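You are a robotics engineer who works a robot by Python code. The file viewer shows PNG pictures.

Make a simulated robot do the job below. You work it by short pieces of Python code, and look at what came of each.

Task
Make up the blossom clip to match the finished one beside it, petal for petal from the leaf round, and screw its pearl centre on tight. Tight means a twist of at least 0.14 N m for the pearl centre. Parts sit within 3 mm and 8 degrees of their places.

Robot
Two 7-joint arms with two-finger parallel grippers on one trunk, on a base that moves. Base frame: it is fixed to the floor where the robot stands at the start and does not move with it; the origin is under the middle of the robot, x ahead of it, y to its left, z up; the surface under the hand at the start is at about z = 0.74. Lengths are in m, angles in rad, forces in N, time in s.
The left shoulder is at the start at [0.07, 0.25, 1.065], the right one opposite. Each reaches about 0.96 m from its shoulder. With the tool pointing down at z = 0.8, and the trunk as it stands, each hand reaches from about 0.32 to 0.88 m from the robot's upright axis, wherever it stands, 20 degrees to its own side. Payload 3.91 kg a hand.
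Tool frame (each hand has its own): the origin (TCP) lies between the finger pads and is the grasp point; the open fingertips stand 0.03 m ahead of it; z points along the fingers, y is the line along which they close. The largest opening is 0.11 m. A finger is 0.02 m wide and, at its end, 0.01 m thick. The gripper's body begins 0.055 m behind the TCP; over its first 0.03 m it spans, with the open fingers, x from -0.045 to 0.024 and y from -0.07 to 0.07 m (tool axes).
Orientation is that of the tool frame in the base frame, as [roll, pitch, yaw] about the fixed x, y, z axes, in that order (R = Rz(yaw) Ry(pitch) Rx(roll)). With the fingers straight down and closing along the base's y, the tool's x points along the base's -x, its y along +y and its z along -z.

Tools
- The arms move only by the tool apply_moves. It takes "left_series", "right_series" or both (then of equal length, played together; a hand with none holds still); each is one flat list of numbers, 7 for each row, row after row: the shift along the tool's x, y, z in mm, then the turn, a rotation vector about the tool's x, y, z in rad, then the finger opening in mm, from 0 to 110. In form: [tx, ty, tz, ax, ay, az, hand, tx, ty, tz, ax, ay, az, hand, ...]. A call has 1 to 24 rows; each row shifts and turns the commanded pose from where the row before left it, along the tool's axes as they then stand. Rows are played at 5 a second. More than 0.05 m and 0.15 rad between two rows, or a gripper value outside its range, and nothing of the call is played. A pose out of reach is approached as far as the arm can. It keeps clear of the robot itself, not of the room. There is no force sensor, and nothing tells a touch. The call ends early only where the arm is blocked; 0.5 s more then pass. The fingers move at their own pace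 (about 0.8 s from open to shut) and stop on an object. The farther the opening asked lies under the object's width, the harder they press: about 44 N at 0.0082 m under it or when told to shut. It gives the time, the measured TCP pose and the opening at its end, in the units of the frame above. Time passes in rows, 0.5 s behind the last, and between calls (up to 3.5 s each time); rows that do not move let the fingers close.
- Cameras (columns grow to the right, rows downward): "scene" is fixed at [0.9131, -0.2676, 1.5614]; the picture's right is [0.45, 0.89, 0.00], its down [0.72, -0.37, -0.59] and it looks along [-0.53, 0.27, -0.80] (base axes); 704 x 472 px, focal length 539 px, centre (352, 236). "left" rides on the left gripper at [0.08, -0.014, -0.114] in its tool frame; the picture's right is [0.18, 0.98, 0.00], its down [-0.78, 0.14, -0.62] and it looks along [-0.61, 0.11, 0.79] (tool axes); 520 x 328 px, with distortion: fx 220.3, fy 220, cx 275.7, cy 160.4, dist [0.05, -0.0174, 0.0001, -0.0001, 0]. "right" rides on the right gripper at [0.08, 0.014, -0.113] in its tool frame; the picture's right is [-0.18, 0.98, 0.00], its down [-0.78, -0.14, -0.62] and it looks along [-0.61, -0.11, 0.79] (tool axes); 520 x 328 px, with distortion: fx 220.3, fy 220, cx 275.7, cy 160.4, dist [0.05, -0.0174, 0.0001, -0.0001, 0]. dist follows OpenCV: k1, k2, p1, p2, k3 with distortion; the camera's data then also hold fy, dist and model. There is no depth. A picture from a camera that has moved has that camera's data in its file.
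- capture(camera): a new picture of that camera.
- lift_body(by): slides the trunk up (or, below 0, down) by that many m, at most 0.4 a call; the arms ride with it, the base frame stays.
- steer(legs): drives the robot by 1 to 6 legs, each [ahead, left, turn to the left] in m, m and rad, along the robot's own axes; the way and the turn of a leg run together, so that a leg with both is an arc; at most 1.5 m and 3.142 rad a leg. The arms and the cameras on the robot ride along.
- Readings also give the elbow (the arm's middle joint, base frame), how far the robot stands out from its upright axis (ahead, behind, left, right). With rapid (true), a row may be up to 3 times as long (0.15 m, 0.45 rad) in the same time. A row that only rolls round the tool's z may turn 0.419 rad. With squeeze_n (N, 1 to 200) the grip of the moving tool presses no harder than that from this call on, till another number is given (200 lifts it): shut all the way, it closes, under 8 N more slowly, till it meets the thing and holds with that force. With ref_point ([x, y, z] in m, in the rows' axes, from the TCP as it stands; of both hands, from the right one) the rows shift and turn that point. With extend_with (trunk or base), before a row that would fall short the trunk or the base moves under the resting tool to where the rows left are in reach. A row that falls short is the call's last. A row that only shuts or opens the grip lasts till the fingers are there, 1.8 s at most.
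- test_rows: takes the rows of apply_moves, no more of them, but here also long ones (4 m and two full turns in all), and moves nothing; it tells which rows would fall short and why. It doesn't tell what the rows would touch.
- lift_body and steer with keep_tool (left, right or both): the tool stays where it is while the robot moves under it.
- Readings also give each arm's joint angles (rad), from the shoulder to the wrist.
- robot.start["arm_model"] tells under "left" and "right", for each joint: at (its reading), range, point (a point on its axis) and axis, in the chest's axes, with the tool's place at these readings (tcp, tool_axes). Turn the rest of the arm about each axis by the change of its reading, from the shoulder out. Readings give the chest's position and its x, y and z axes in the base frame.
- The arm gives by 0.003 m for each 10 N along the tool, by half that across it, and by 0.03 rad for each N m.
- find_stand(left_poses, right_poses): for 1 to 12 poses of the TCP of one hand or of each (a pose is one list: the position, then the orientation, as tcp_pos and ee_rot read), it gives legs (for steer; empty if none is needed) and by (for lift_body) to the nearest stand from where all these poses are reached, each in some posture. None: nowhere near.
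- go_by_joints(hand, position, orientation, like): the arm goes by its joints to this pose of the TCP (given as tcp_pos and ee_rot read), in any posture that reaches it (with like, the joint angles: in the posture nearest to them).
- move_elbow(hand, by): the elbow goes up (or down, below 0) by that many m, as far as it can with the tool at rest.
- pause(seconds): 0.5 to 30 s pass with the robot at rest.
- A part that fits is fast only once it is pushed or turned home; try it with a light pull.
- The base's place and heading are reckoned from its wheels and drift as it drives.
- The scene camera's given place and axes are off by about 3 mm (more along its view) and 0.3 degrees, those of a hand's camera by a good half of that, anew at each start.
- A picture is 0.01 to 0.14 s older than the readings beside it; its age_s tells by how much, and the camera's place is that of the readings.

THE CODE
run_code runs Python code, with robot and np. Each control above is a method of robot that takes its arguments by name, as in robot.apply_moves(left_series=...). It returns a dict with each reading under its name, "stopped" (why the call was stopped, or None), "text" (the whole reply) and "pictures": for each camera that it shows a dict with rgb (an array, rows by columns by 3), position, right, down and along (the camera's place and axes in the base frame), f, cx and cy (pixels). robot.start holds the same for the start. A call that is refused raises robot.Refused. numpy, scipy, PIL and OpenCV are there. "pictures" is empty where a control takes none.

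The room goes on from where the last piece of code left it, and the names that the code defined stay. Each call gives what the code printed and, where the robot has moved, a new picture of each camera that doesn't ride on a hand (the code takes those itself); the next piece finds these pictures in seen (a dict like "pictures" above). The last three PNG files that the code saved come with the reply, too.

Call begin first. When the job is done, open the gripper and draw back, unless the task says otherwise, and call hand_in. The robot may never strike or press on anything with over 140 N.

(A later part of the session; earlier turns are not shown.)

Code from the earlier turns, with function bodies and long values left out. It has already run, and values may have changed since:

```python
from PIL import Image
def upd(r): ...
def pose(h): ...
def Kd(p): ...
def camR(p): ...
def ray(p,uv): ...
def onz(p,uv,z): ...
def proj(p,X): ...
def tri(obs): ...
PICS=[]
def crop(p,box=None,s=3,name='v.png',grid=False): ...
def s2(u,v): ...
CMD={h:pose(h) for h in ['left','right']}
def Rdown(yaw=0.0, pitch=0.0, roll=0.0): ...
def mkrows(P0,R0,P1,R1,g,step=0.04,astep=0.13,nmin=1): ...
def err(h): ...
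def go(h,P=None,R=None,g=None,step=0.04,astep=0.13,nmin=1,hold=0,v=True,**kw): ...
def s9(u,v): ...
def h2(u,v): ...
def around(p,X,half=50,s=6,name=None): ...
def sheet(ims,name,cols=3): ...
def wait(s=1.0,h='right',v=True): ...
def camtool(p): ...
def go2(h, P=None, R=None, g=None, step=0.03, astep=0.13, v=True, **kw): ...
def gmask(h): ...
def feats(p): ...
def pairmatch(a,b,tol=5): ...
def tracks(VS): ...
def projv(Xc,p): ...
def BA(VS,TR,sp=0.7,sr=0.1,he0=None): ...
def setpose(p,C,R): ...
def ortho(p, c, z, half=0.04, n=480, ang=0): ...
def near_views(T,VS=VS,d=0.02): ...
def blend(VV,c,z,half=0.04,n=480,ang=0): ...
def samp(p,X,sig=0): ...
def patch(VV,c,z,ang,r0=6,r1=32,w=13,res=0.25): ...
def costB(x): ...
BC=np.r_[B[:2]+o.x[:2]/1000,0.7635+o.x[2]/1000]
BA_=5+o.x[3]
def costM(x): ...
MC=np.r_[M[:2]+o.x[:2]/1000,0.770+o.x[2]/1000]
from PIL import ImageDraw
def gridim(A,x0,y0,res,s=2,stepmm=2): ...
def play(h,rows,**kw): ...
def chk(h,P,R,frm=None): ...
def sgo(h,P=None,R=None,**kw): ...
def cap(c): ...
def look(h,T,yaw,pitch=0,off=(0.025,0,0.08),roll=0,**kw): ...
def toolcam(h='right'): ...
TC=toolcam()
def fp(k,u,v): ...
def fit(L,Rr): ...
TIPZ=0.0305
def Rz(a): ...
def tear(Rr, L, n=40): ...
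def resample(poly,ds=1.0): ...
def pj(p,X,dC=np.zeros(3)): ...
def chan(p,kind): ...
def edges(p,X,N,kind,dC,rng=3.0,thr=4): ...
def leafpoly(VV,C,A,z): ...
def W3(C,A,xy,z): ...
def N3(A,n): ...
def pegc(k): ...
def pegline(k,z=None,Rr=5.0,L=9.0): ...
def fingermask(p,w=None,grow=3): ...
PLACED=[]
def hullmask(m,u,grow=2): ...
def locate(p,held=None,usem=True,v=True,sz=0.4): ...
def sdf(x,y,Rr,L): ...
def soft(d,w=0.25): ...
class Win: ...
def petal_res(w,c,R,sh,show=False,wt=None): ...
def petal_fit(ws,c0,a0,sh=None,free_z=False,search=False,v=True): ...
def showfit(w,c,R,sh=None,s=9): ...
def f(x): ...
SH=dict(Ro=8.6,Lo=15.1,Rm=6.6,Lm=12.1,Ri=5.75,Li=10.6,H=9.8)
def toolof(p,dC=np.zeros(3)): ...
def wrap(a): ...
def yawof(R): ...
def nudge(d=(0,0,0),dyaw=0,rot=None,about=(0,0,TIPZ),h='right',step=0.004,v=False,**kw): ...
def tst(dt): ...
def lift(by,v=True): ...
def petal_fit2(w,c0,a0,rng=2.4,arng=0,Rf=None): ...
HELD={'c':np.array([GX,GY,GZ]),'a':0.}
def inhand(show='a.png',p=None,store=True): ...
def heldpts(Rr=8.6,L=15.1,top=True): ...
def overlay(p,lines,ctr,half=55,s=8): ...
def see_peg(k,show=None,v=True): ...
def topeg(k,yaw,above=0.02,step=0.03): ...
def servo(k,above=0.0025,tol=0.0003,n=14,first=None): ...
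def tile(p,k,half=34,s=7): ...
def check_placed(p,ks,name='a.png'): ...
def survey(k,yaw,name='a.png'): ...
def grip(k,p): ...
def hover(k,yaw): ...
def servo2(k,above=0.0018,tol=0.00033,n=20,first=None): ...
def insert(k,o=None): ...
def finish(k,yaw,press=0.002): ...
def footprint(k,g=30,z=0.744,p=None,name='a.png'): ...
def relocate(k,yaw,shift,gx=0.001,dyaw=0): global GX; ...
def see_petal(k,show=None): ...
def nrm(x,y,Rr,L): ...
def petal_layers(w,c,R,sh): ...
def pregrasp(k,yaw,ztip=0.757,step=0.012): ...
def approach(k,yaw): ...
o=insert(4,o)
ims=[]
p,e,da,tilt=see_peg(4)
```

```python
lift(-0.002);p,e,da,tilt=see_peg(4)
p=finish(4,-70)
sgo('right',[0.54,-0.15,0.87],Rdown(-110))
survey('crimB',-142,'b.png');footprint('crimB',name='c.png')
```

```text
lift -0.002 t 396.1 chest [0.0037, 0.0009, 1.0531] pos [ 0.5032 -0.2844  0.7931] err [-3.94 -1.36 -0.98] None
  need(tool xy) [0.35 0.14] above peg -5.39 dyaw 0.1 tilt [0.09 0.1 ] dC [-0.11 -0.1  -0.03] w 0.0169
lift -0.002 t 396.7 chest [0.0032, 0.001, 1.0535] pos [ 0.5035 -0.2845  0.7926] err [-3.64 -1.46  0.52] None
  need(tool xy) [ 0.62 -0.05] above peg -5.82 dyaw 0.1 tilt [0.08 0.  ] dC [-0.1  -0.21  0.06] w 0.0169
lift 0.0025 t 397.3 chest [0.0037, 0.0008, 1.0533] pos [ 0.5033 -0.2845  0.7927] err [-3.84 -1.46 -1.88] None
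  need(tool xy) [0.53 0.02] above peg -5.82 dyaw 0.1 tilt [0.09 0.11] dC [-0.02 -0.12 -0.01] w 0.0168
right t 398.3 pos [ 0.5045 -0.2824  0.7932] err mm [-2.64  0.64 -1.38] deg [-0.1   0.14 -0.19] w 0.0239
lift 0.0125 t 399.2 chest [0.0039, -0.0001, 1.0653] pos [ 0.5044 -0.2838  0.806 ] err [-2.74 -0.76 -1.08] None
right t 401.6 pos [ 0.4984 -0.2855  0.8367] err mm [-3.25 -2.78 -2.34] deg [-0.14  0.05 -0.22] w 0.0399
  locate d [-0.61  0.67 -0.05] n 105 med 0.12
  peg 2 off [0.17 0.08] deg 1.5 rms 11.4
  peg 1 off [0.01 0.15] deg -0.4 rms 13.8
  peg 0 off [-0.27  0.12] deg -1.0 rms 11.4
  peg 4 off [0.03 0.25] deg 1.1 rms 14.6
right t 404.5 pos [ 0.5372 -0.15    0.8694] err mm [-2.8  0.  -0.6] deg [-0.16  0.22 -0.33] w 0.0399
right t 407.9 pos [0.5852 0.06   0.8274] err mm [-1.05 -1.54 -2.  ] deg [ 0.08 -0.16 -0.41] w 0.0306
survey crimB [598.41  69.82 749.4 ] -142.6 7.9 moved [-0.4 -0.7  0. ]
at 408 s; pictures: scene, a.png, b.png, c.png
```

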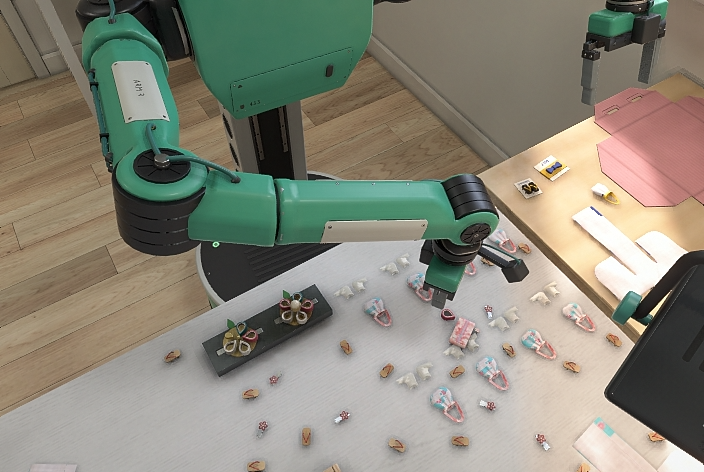

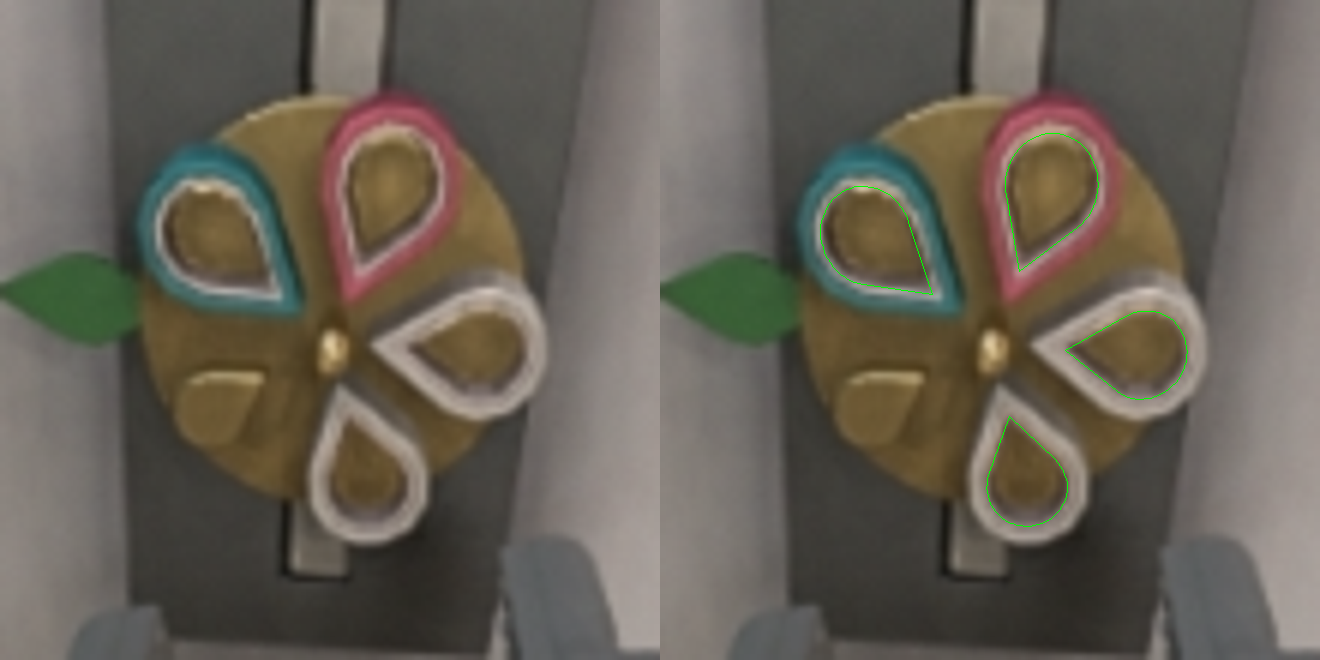

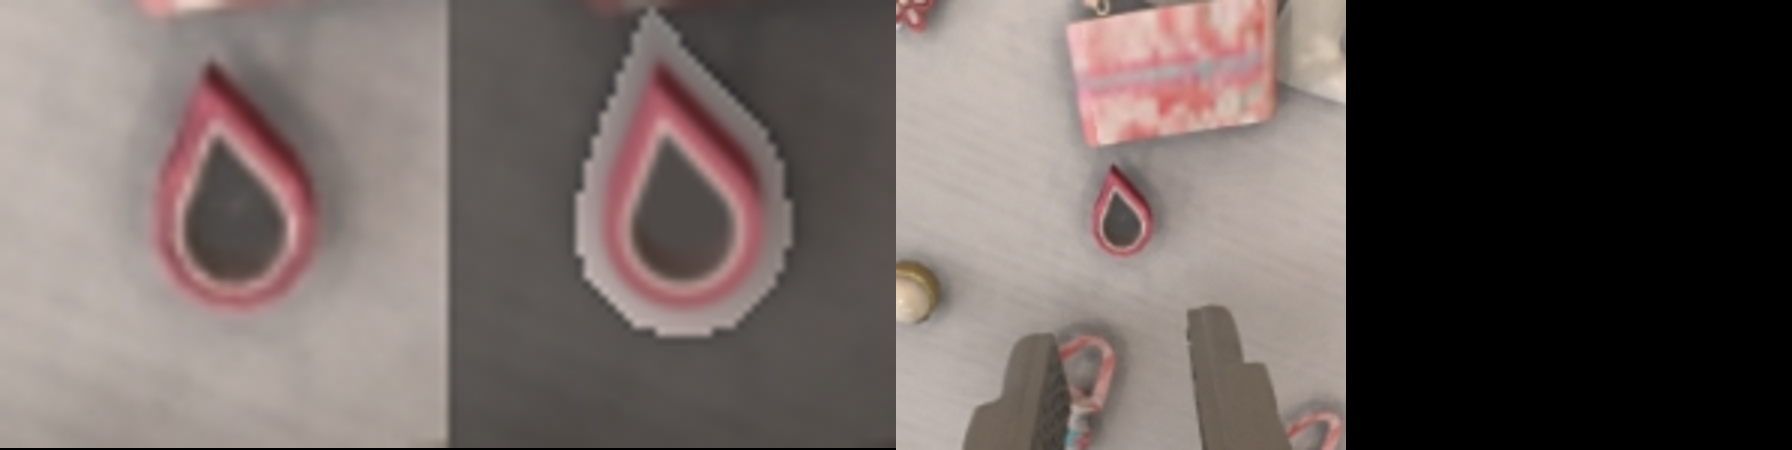

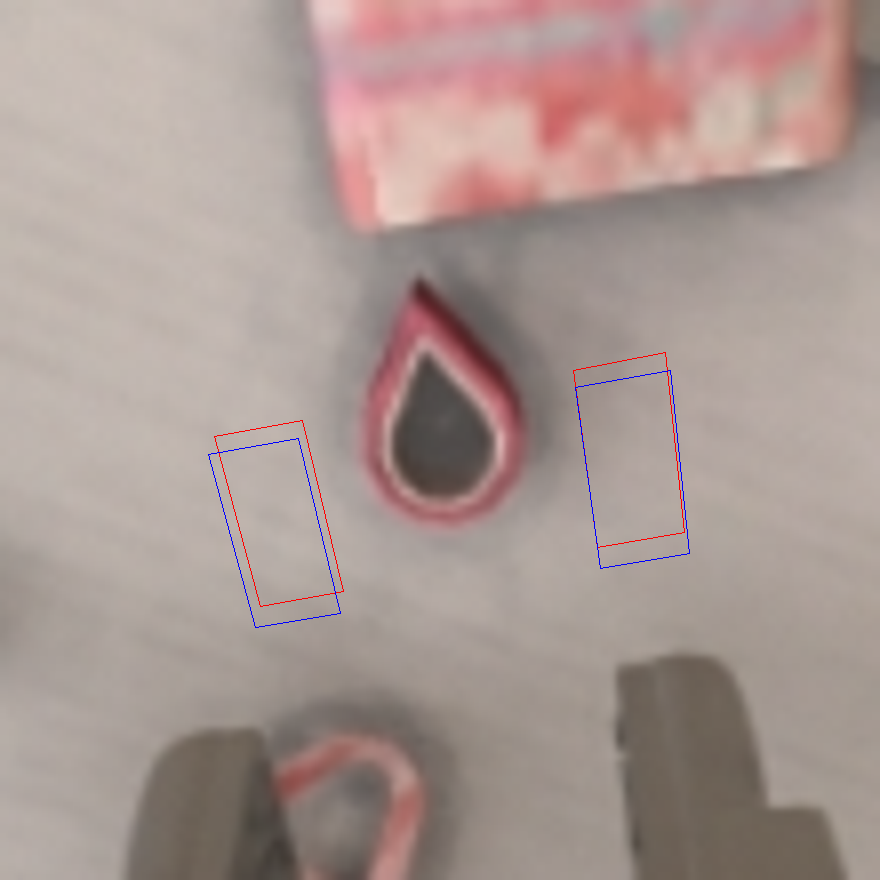

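```python
OPEN=30;GX=0.0066
p=approach('crimB',-142.5)
p=grip('crimB',p)
```

```text
right t 409.9 pos [0.5912 0.0648 0.8034] err mm [-1.79 -1.24 -2.1 ] deg [-0.08  0.16 -0.43] w 0.0306
  petal [598.89  70.37 749.4 ] -143.3 rms 8.1 in tool [ 8.85  0.39 54.01] dyaw -0.3 tipz 772.94 tilt [ 0.14 -0.16  0.  ]
  petal [598.37  70.25 749.4 ] -142.9 rms 7.9 in tool [ 5.22  0.01 42.26] dyaw 0.0 tipz 761.18 tilt [ 0.11 -0.12  0.  ]
  petal [598.7   70.62 749.4 ] -142.8 rms 8.3 in tool [ 7.21  1.15 35.51] dyaw 0.1 tipz 754.43 tilt [ 0.1  -0.13  0.  ]
  petal [599.31  70.7  749.4 ] -143.1 rms 7.7 in tool [ 7.21  0.04 37.01] dyaw -0.2 tipz 755.93 tilt [ 0.07 -0.14  0.  ]
  petal [598.29  70.15 749.4 ] -143.3 rms 10.0 in tool [ 7.36 -0.69 28.75] dyaw -0.3 tipz 747.67 tilt [ 0.1  -0.12  0.  ]
  petal [599.49  70.62 749.4 ] -143.3 rms 10.9 in tool [ 6.18  0.33 25.67] dyaw -0.3 tipz 744.59 tilt [ 0.11 -0.13  0.  ]
  petal [598.64  70.86 749.4 ] -143.3 rms 11.8 in tool [ 6.3   0.13 23.84] dyaw -0.4 tipz 742.76 tilt [ 0.11 -0.14  0.  ]
  wait t 419.6 pos [0.5937 0.0666 0.7733] err [-0.89 -0.92 -2.48] [-0.23  0.34  0.  ] w 0.0172 chest [0.0041, 0.0015, 1.0673]
z 0.02384268306621487 0.024074332557274255
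right t 422.7 pos [0.5926 0.0674 0.8383] err mm [-1.99 -0.12 -4.48] deg [-0.23  0.34  0.  ] w 0.0172
  inhand [ 6.94  0.23 24.  ] 0.1 rms 8.7 w 0.0172
at 423 s; pictures: scene, a.png, b.png
```

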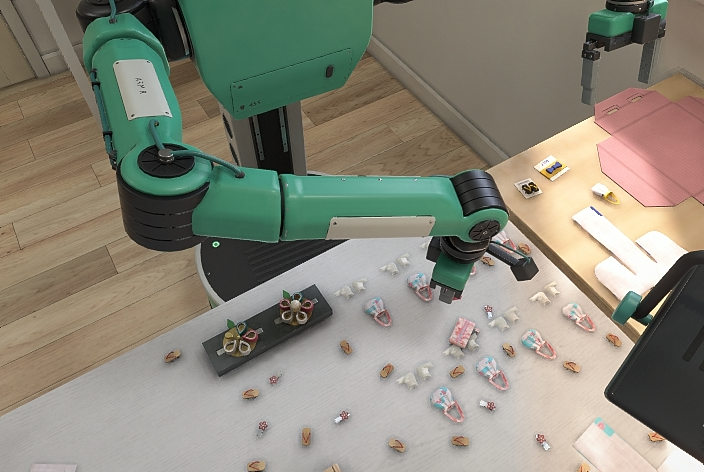

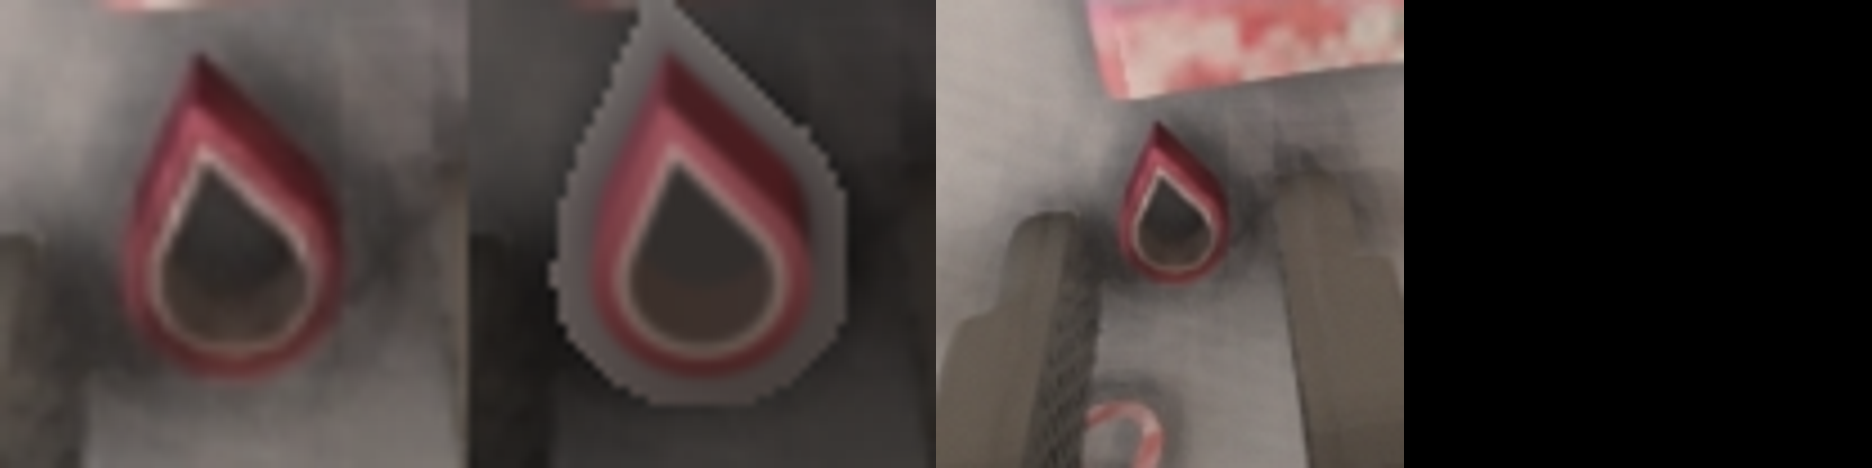

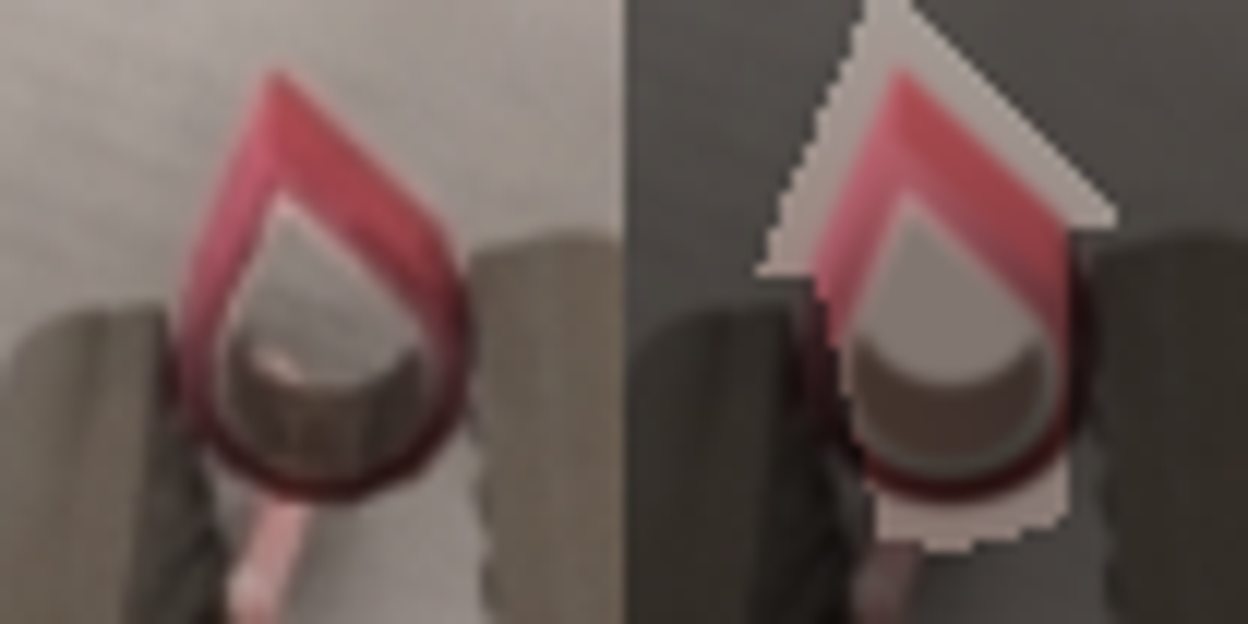

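```python
CMD['right']=(CMD['right'][0]+[-0.002,-0.0008,-0.0018],CMD['right'][1])
sgo('right',[0.52,-0.15,0.865],Rdown(-140))
o=hover(3,BA_-144)
```

```text
right t 425.9 pos [ 0.5179 -0.1493  0.8639] err mm [-2.1  0.7 -1.1] deg [-0.16 -0.13 -0.18] w 0.0172
right t 428.1 pos [ 0.4696 -0.2773  0.8427] err mm [-2.72 -0.13 -0.15] deg [-0.11 -0.1  -0.4 ] w 0.0172
right t 429.8 pos [ 0.4704 -0.2765  0.8126] err mm [-1.92  0.67 -0.25] deg [-0.11 -0.1  -0.4 ] w 0.0172
  need(tool xy) [1.73 3.42] above peg 15.16 dyaw 0.4 tilt [0.1  0.09] dC [-0.65  0.37  0.44] w 0.0172
  need(tool xy) [-1.57 -2.25] above peg 7.85 dyaw -0.2 tilt [0.15 0.06] dC [0.53 0.78 0.15] w 0.0172
  need(tool xy) [-0.9  -0.44] above peg 7.66 dyaw -0.0 tilt [0.1  0.06] dC [-0.14  0.19  0.26] w 0.0172
  need(tool xy) [-0.31 -0.21] above peg 7.16 dyaw 0.0 tilt [0.14 0.08] dC [-0.24  0.92  0.32] w 0.0172
  need(tool xy) [-0.35 -0.26] above peg 7.15 dyaw 0.0 tilt [0.14 0.09] dC [-0.22  0.91  0.26] w 0.0172
  need(tool xy) [-0.36 -0.24] above peg 7.16 dyaw 0.0 tilt [0.14 0.09] dC [-0.23  0.93  0.27] w 0.0172
at 435 s; pictures: scene, a.png
```

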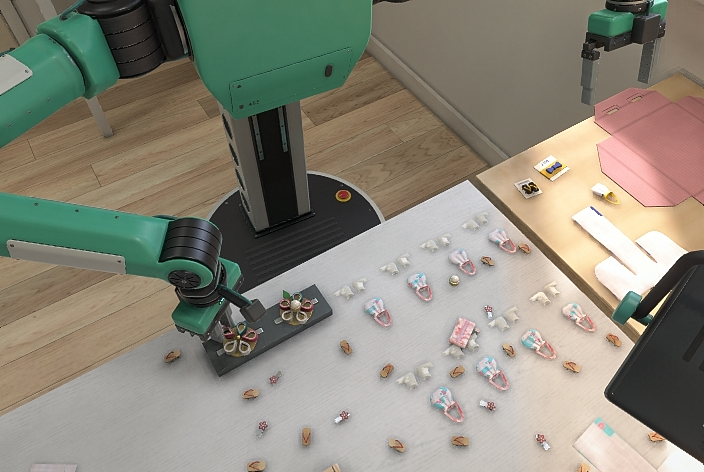

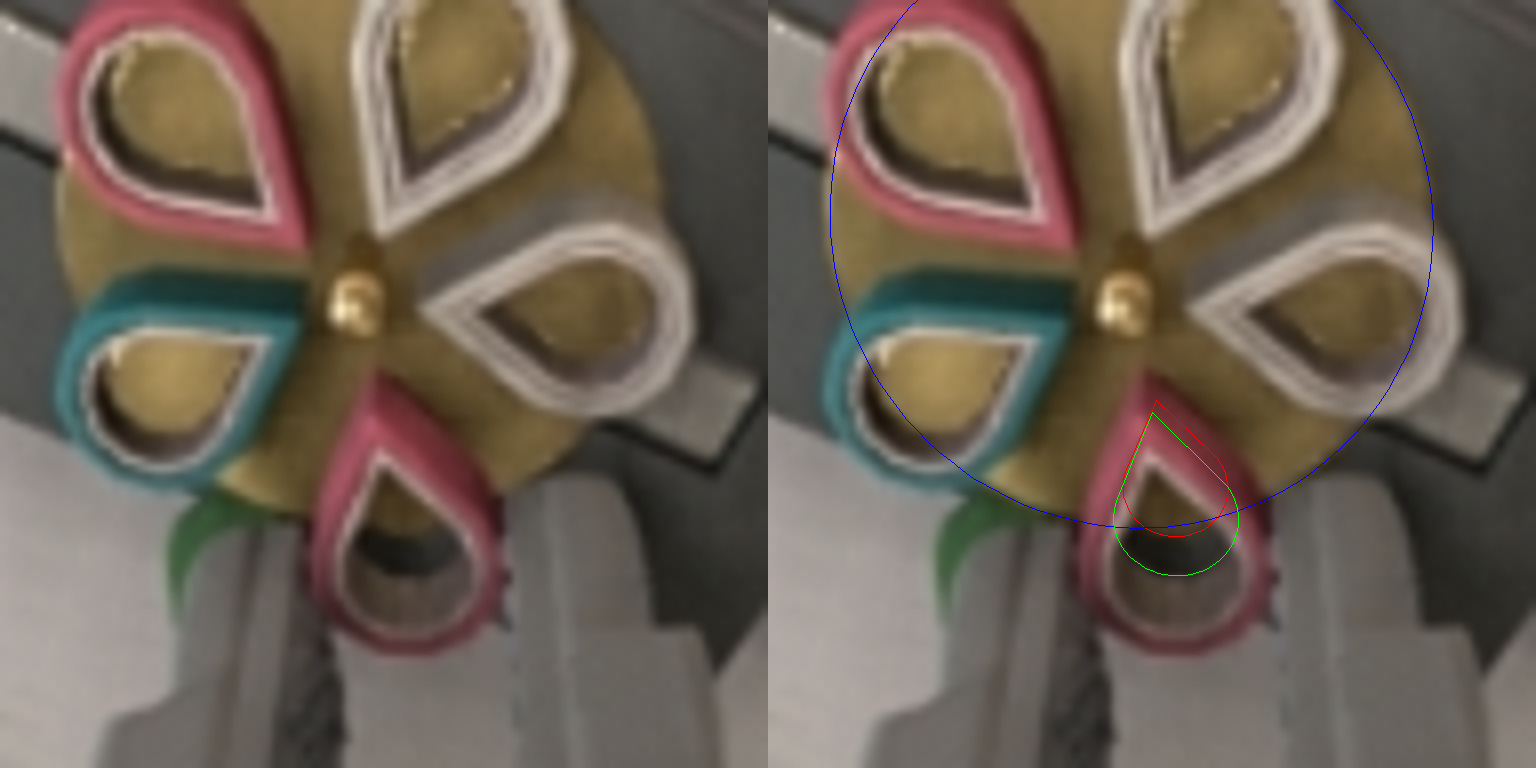

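```python
def petal_offs(p,ks,dC):
    q=dict(p);setpose(q,p['position']+dC,camR(p));out={}
    for k in ks:
        c,a=pegc(k);c=np.r_[c[:2],0.7694]
        w=Win(p,q,c+Rz(a)@[-0.003,0,-0.003],24,w=p['w'])
        # top rim only
        L,dh=petal_layers(w,c,Rz(a),SH);w.ok&=w.down(dh)<0.3
        c2,a2,rms=petal_fit2(w,c,a,rng=0)
        out[k]=np.r_[(c2-c)[:2]*1000,a2-a]
    return out
pref=[x for x in PICS if x['cam']=='right' and x.get('w',0)>0.039 and x.get('w',0)<0.041][-1]
dref=locate(pref)
ref=petal_offs(pref,PLACED,dref);print(ref)
p=o[0];cur=petal_offs(p,PLACED,p['dC']);print(cur)
dd=np.array([cur[k][:2]-ref[k][:2] for k in PLACED]);print(dd,dd.mean(0),toolof(p)[1].T@np.r_[dd.mean(0),0])
locate(p,pj(TC,np.r_[heldpts(),heldpts(top=False)]))
```

```text
locate d [-0.61  0.67 -0.05] n 105 med 0.12
{2: array([0.1815, 0.0942, 1.7434]), 1: array([-0.0452,  0.1159,  0.0133]), 0: array([-0.2793,  0.1031, -1.2199]), 4: array([-0.0019,  0.2728,  1.3718])}
{2: array([0.2495, 0.6485, 1.3008]), 1: array([ 0.2458,  0.5752, -0.0936]), 0: array([ 0.0277,  0.2767, -1.1918]), 4: array([0.2284, 0.6539, 1.9074])}
[[0.0679 0.5543]
 [0.2911 0.4592]
 [0.307  0.1737]
 [0.2303 0.3811]] [0.2241 0.3921] [ 0.4268 -0.1476 -0.0006]
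  locate d [-0.23  0.93  0.27] n 82 med 0.15
at 435 s; pictures: none, as the robot has not moved
```

```python
o=insert(3,o)
```

```text
need(tool xy) [-0.42  0.37] above peg 1.95 dyaw 0.0 tilt [0.11 0.06] dC [-0.27  0.46  0.49] w 0.0172
  need(tool xy) [-0.15  0.49] above peg 1.76 dyaw 0.0 tilt [0.11 0.05] dC [-0.33  0.46  0.55] w 0.0172
  need(tool xy) [0.29 0.63] above peg 2.27 dyaw 0.0 tilt [0.13 0.07] dC [-0.2   0.16  0.27] w 0.0172
  need(tool xy) [ 0.25 -0.05] above peg 1.4 dyaw -0.1 tilt [0.06 0.01] dC [ 0.44 -0.03  0.13] w 0.0172
lift -0.003402826123474421 t 439.7 chest [0.0021, 0.0009, 1.0573] pos [ 0.4723 -0.2772  0.7986] err [-1.31  1.78  3.48] None
  need(tool xy) [ 0.13 -0.16] above peg 0.83 dyaw -0.2 tilt [-0.05  0.1 ] dC [ 0.45  0.01 -0.06] w 0.0172
at 440 s; pictures: scene, a.png
```

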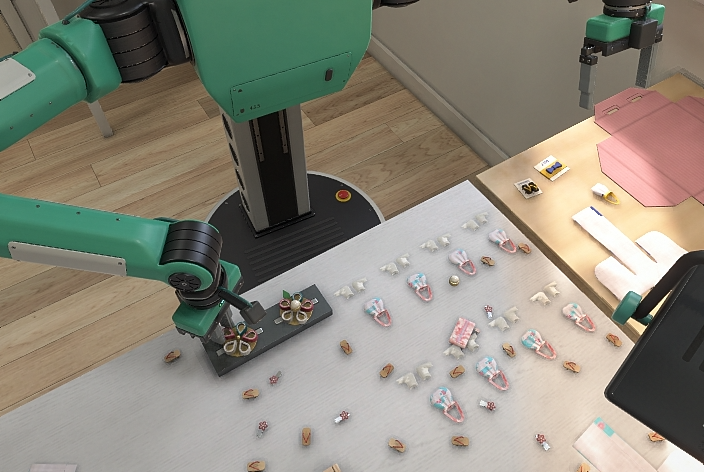

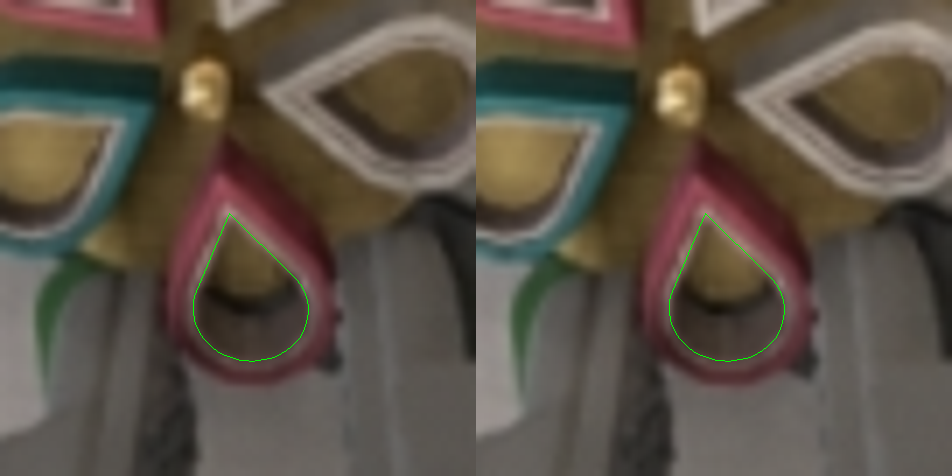

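```python
lift(0.002);p,e,da,tilt=see_peg(3);ims=[tile(p,3)]
Rt=toolof(p)[1];bias=Rt@np.array([0.00055,-0.0001,0])
for i in range(6):
    e2=e+bias
    if -e[2]<-0.0003 or np.linalg.norm(e2[:2])<0.0003:break
    nudge(np.r_[e2[:2]*0.6,0],step=0.001);wait(0.5,v=False)
    p,e,da,tilt=see_peg(3);ims.append(tile(p,3))
lift(-0.0015);p,e,da,tilt=see_peg(3);ims.append(tile(p,3))
sheet(ims,'a.png')
```

```text
lift 0.002 t 440.3 chest [0.003, 0.0003, 1.0589] pos [ 0.4724 -0.2771  0.7986] err [-1.21  1.88  1.48] None
  need(tool xy) [ 0.07 -0.13] above peg 0.78 dyaw -0.1 tilt [-0.03  0.05] dC [ 0.43 -0.01 -0.13] w 0.0172
  need(tool xy) [-0.55 -0.1 ] above peg -0.18 dyaw -0.1 tilt [0.14 0.08] dC [0.28 0.07 0.55] w 0.0172
lift -0.0015 t 442.4 chest [0.003, 0.0002, 1.059] pos [ 0.4727 -0.2779  0.7962] err [-1.1   0.73  0.58] None
  need(tool xy) [-0.09 -0.49] above peg -1.45 dyaw -0.1 tilt [ 0.05 -0.  ] dC [-0.38 -0.3  -0.48] w 0.0172
at 442 s; pictures: scene, a.png
```

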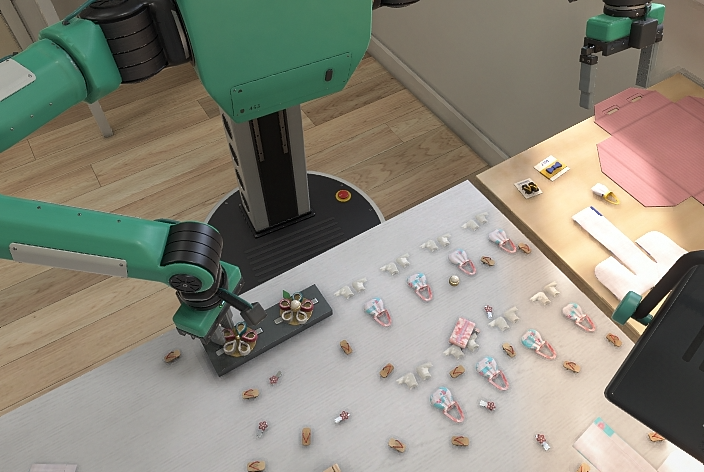

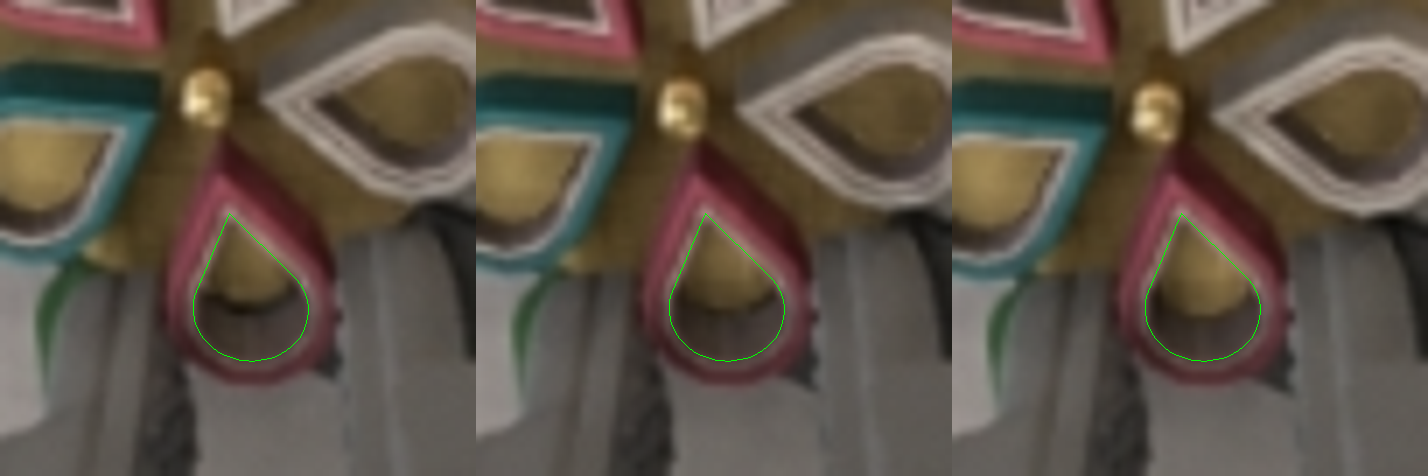

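```python
lift(-0.002);p,e,da,tilt=see_peg(3);ims=[tile(p,3)]
lift(-0.002);p,e,da,tilt=see_peg(3);ims.append(tile(p,3))
sheet(ims,'b.png')
if -e[2]<-0.0034: p=finish(3,-140)
```

```text
lift -0.002 t 442.9 chest [0.003, 0.0002, 1.059] pos [ 0.4727 -0.2788  0.7937] err [-1.1  -0.17  0.08] None
  need(tool xy) [ 0.16 -0.24] above peg -3.44 dyaw -0.1 tilt [0.14 0.04] dC [-0.56  1.13  0.46] w 0.0172
lift -0.002 t 443.7 chest [0.003, 0.0002, 1.055] pos [ 0.4727 -0.2774  0.7934] err [-1.1   1.23  1.78] None
  need(tool xy) [-0.62 -0.39] above peg -4.14 dyaw -0.0 tilt [0.12 0.21] dC [-0.24  0.03 -0.28] w 0.0172
lift -0.002 t 444.4 chest [0.0019, 0.0012, 1.0525] pos [ 0.4727 -0.2773  0.7933] err [-1.1   1.33  3.68] None
  need(tool xy) [-0.58 -0.39] above peg -4.26 dyaw 0.0 tilt [0.09 0.24] dC [-0.29 -0.1  -0.28] w 0.0172
lift 0.0025 t 445.2 chest [0.0022, 0.001, 1.0525] pos [ 0.4726 -0.2774  0.7934] err [-1.2   1.23  1.28] None
  need(tool xy) [-0.52 -0.33] above peg -4.14 dyaw 0.0 tilt [0.11 0.17] dC [-0.23 -0.   -0.24] w 0.0172
right t 446.2 pos [ 0.4733 -0.2777  0.793 ] err mm [-0.5   0.93  0.88] deg [-0.04  0.12 -0.26] w 0.0238
lift 0.0125 t 447.1 chest [0.0032, 0.0002, 1.0668] pos [ 0.4729 -0.2782  0.8047] err [-0.9   0.43  0.08] None
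right t 449.4 pos [ 0.474  -0.2736  0.839 ] err mm [ 0.05  1.7  -0.04] deg [0.09 0.3  0.05] w 0.0401
  locate d [-0.55 -0.32 -0.28] n 145 med 0.13
  peg 2 off [-0.05  0.09] deg 1.3 rms 15.1
  peg 1 off [-0.26  0.13] deg 1.1 rms 13.7
  peg 0 off [-0.54  0.15] deg -0.7 rms 12.0
  peg 4 off [-0.19  0.43] deg 1.9 rms 10.7
  peg 3 off [0.23 0.07] deg -1.6 rms 14.4
at 450 s; pictures: scene, b.png, a.png
```

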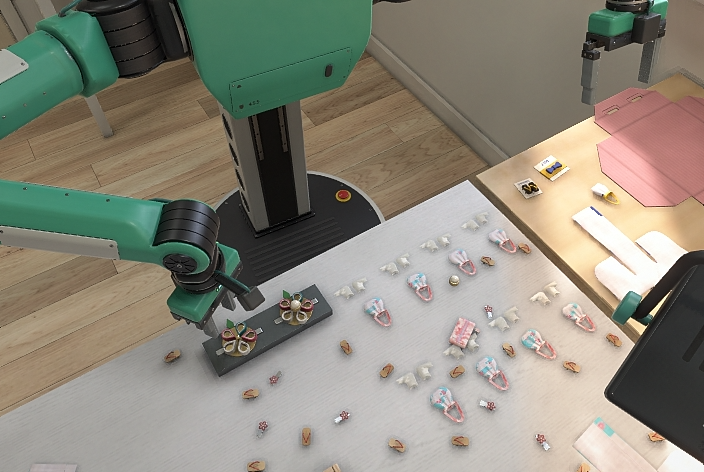

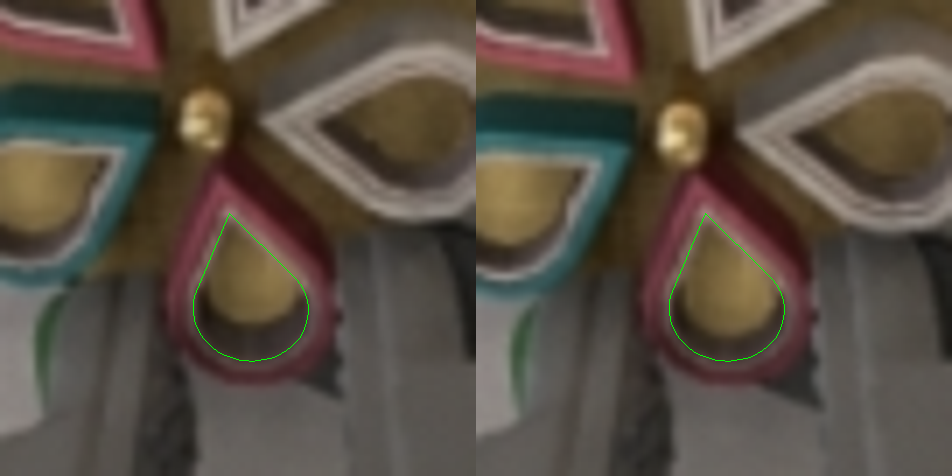

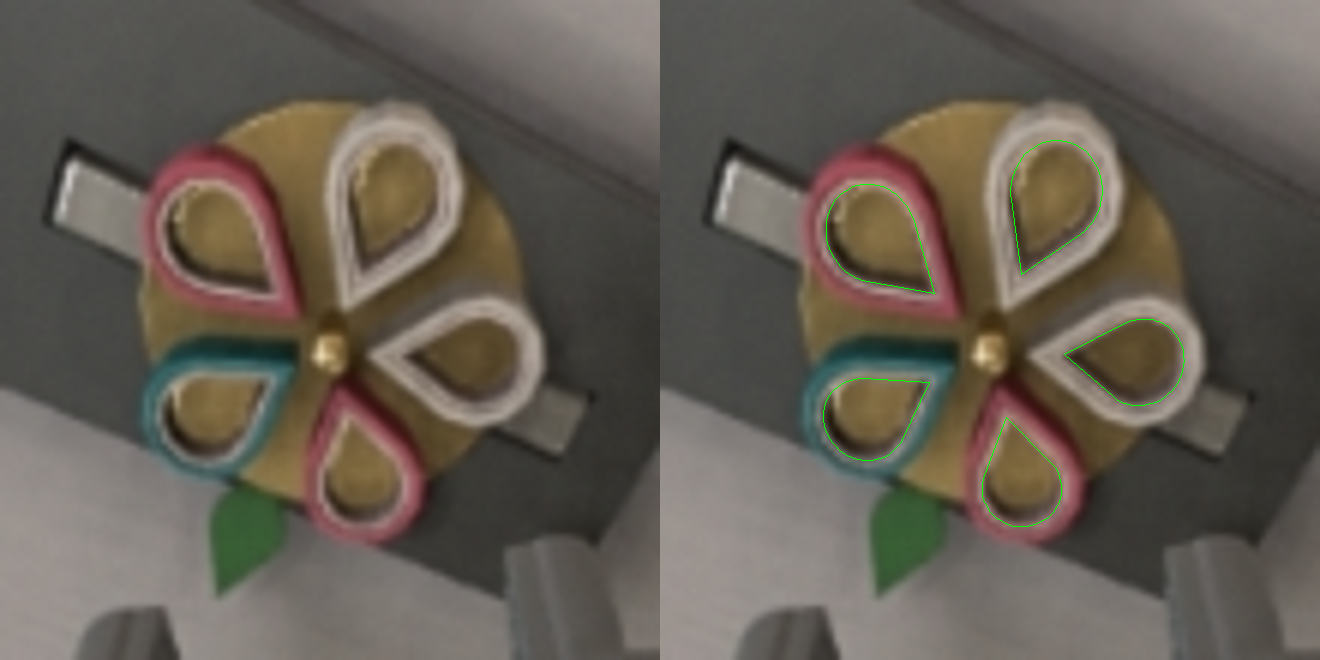

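```python
def axisview(p,c,z0=0.755,z1=0.795,half=0.02,res=0.0001,s=1.6):
    # picture resampled on the upright plane through c that faces the camera
    d=c[:2]-p['position'][:2];d/=np.linalg.norm(d);r=np.array([d[1],-d[0]])
    t=np.arange(-half,half,res);z=np.arange(z1,z0,-res);TT,ZZ=np.meshgrid(t,z)
    X=np.c_[c[0]+r[0]*TT.ravel(),c[1]+r[1]*TT.ravel(),ZZ.ravel()]
    A=samp(p,X).reshape(*TT.shape,3);A=np.clip(A*1.3,0,255)
    I=Image.fromarray(A.astype(np.uint8)).resize((int(A.shape[1]*s),int(A.shape[0]*s)),Image.BICUBIC);dr=ImageDraw.Draw(I,'RGBA')
    for zz in np.arange(np.ceil(z0*500)/500,z1,0.002):
        y=(z1-zz)/res*s;dr.line([(0,y),(I.width,y)],fill=(0,255,255,45));dr.text((0,y-10),'%.0f'%(zz*1000),fill=(255,255,0))
    for tt in np.arange(-half,half,0.002):
        x=(tt+half)/res*s;dr.line([(x,0),(x,I.height)],fill=(0,255,255,45));dr.text((x+1,0),'%.0f'%(tt*1000),fill=(255,255,0))
    el=np.degrees(np.arctan2(p['position'][2]-(z0+z1)/2,np.linalg.norm(c[:2]-p['position'][:2])));dr.text((30,20),'el %.1f'%el,fill=(255,0,0))
    return I
sgo('right',[0.50,-0.25,0.86],Rdown(-50))
SV=[]
for T in (BC,MC):
    R=Rdown(0,-42);P=np.r_[T[:2],0.772]-R@np.array([0.04,0,0.055])
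    print('tip z',(P+R@[0.01,0,TIPZ]),'cam',P+R@TC['position'])
    print(chk('right',P,R))
```

```text
right t 454.1 pos [ 0.499  -0.2497  0.8598] err mm [-1.   0.3 -0.2] deg [-0.15  0.36 -0.11] w 0.0401
tip z [ 0.499  -0.2592  0.8103] cam [ 0.3506 -0.2427  0.8709]
every row is in reach
tip z [ 0.4897 -0.1557  0.8103] cam [ 0.3413 -0.1392  0.8709]
every row is in reach
at 454 s; pictures: scene
```

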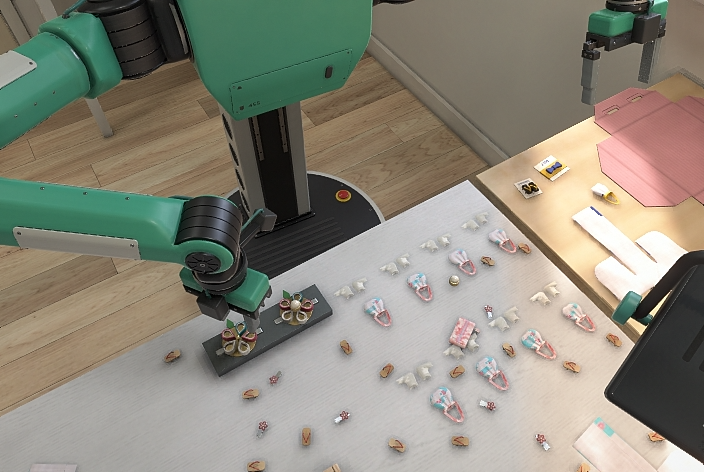

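```python
ims=[]
for T in (BC,MC):
    p=look('right',np.r_[T[:2],0.772],0,-42,off=(0.04,0,0.055),g=70);SV.append(p)
    dC=locate(p);q=dict(p);setpose(q,p['position']+dC,camR(p));p['q']=q
    ims.append(axisview(q,T))
ims.append(axisview(PICS[23],BC));ims.append(axisview(PICS[24],MC))
sheet(ims,'a.png',2)
sheet([around(SV[0],BC,55,6),around(SV[1],MC,55,6)],'b.png')
```

```text
right t 457.4 pos [ 0.4846 -0.2593  0.8405] err mm [-1.42 -0.07  0.86] deg [-0.32  0.   -0.33] w 0.07
  locate d [-0.49  1.2  -0.33] n 43 med 0.24
right t 459.7 pos [ 0.4761 -0.1543  0.8407] err mm [-0.62  1.42  1.06] deg [-0.32  0.   -0.33] w 0.07
  locate d [ 0.86  0.36 -0.28] n 93 med 0.53
at 460 s; pictures: scene, a.png, b.png
```

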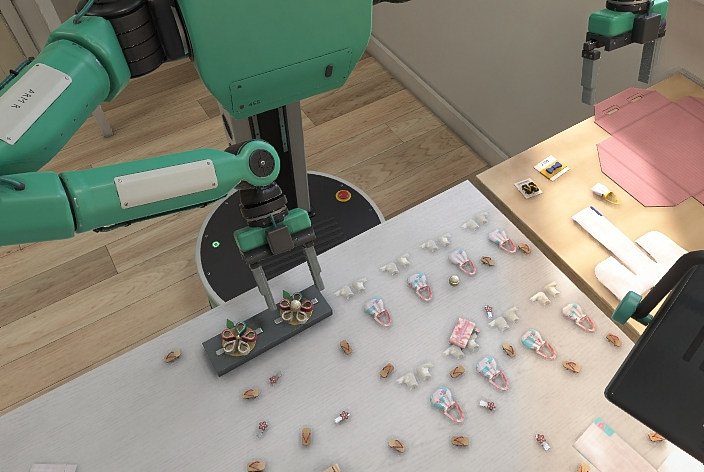

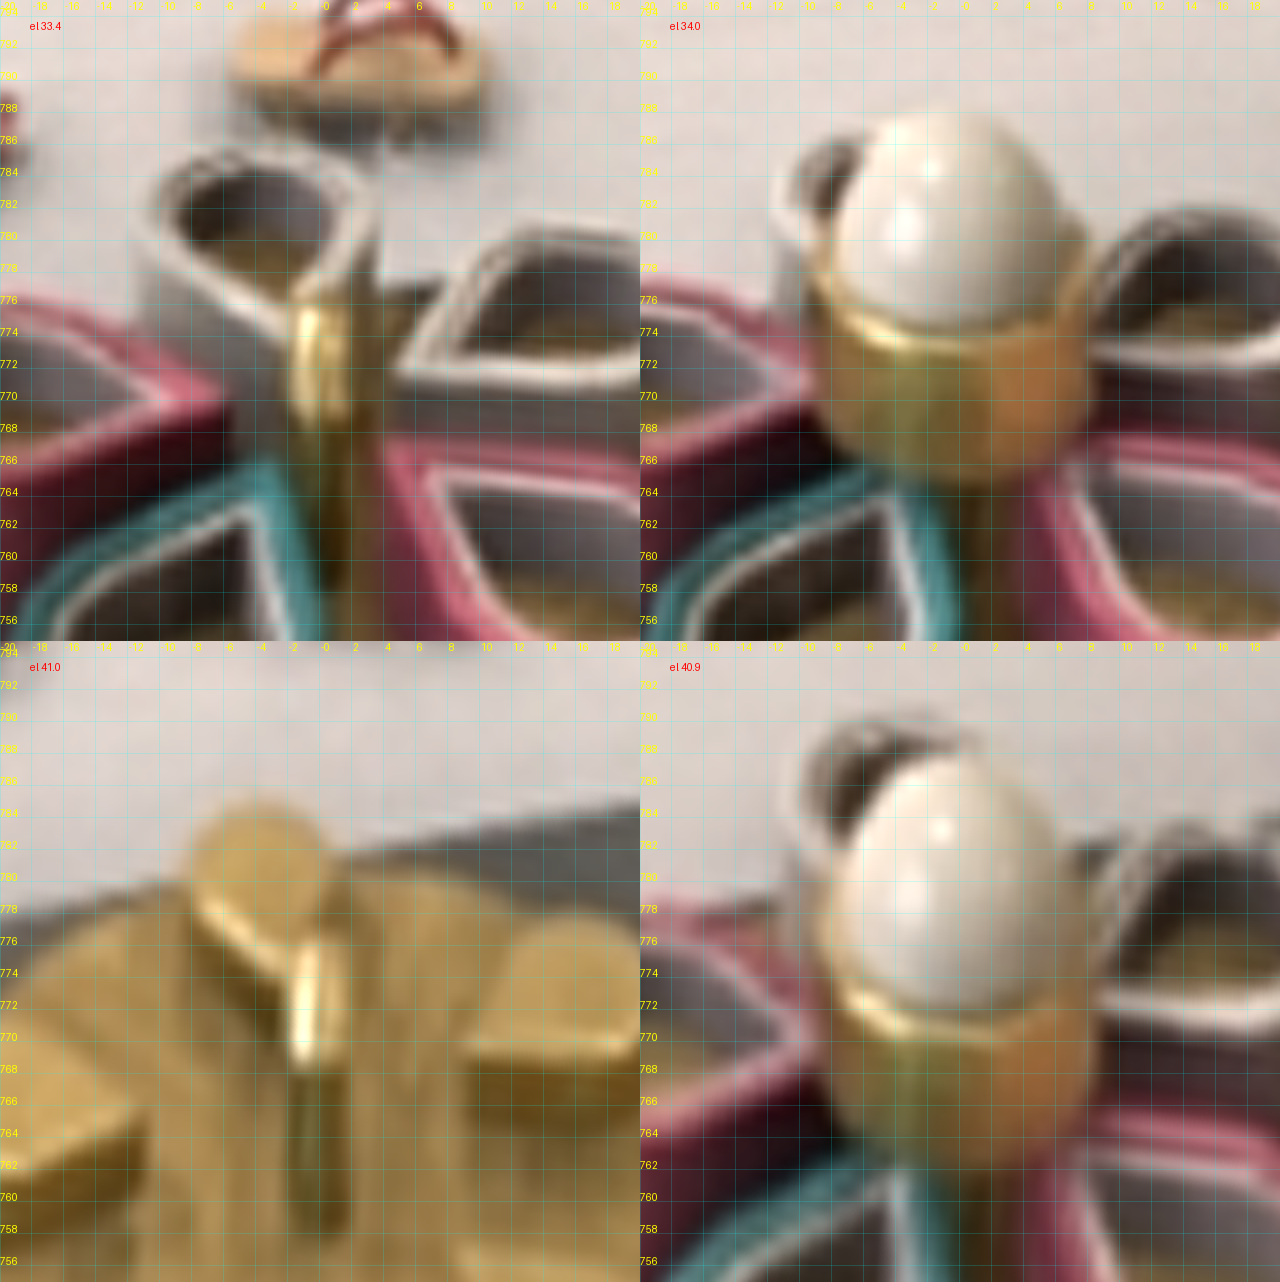

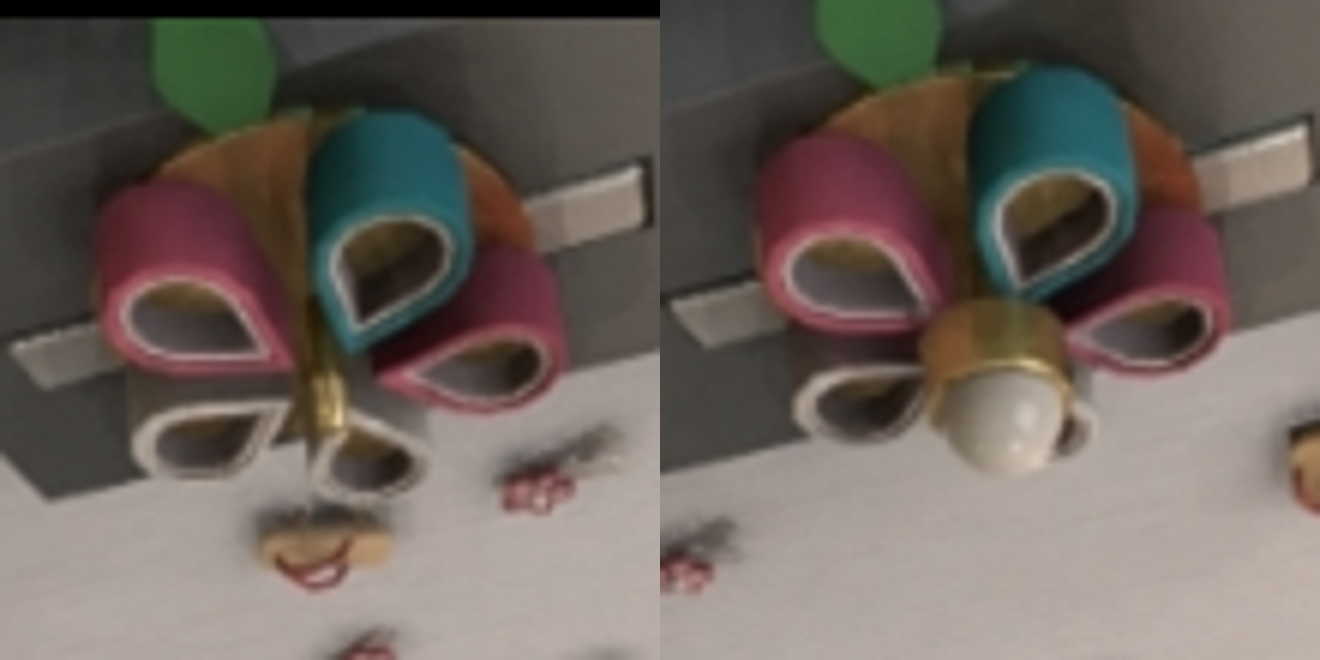

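```python
sgo('right',[0.52,0.0,0.87],Rdown(0),g=40)
PC=np.array([0.547,0.118,0.748])
p1=look('right',PC,0,-42,off=(0.035,0,0.055),g=60)
p2=look('right',PC,-90,0,off=(0.02,0,0.075))
p3=look('right',PC,0,0,off=(0.02,0,0.075))
sheet([around(x,PC,25,10) for x in (p1,p2,p3)],'a.png')
crop(p3,None,2,'b.png')
```

```text
right t 462.5 pos [0.5209 0.0022 0.8694] err mm [ 0.9  2.2 -0.6] deg [-0.03  0.17 -0.15] w 0.0398
right t 464.8 pos [0.537  0.1154 0.8122] err mm [ 0.79 -2.6  -0.09] deg [ 0.03  0.12 -0.36] w 0.0598
right t 470.0 pos [0.5476 0.0988 0.8226] err mm [ 0.6  0.8 -0.4] deg [-0.23  0.09 -0.16] w 0.0598
right t 474.8 pos [0.5681 0.1198 0.8214] err mm [ 1.1  1.8 -1.6] deg [-0.15  0.34 -0.38] w 0.0598
at 475 s; pictures: scene, a.png, b.png
```

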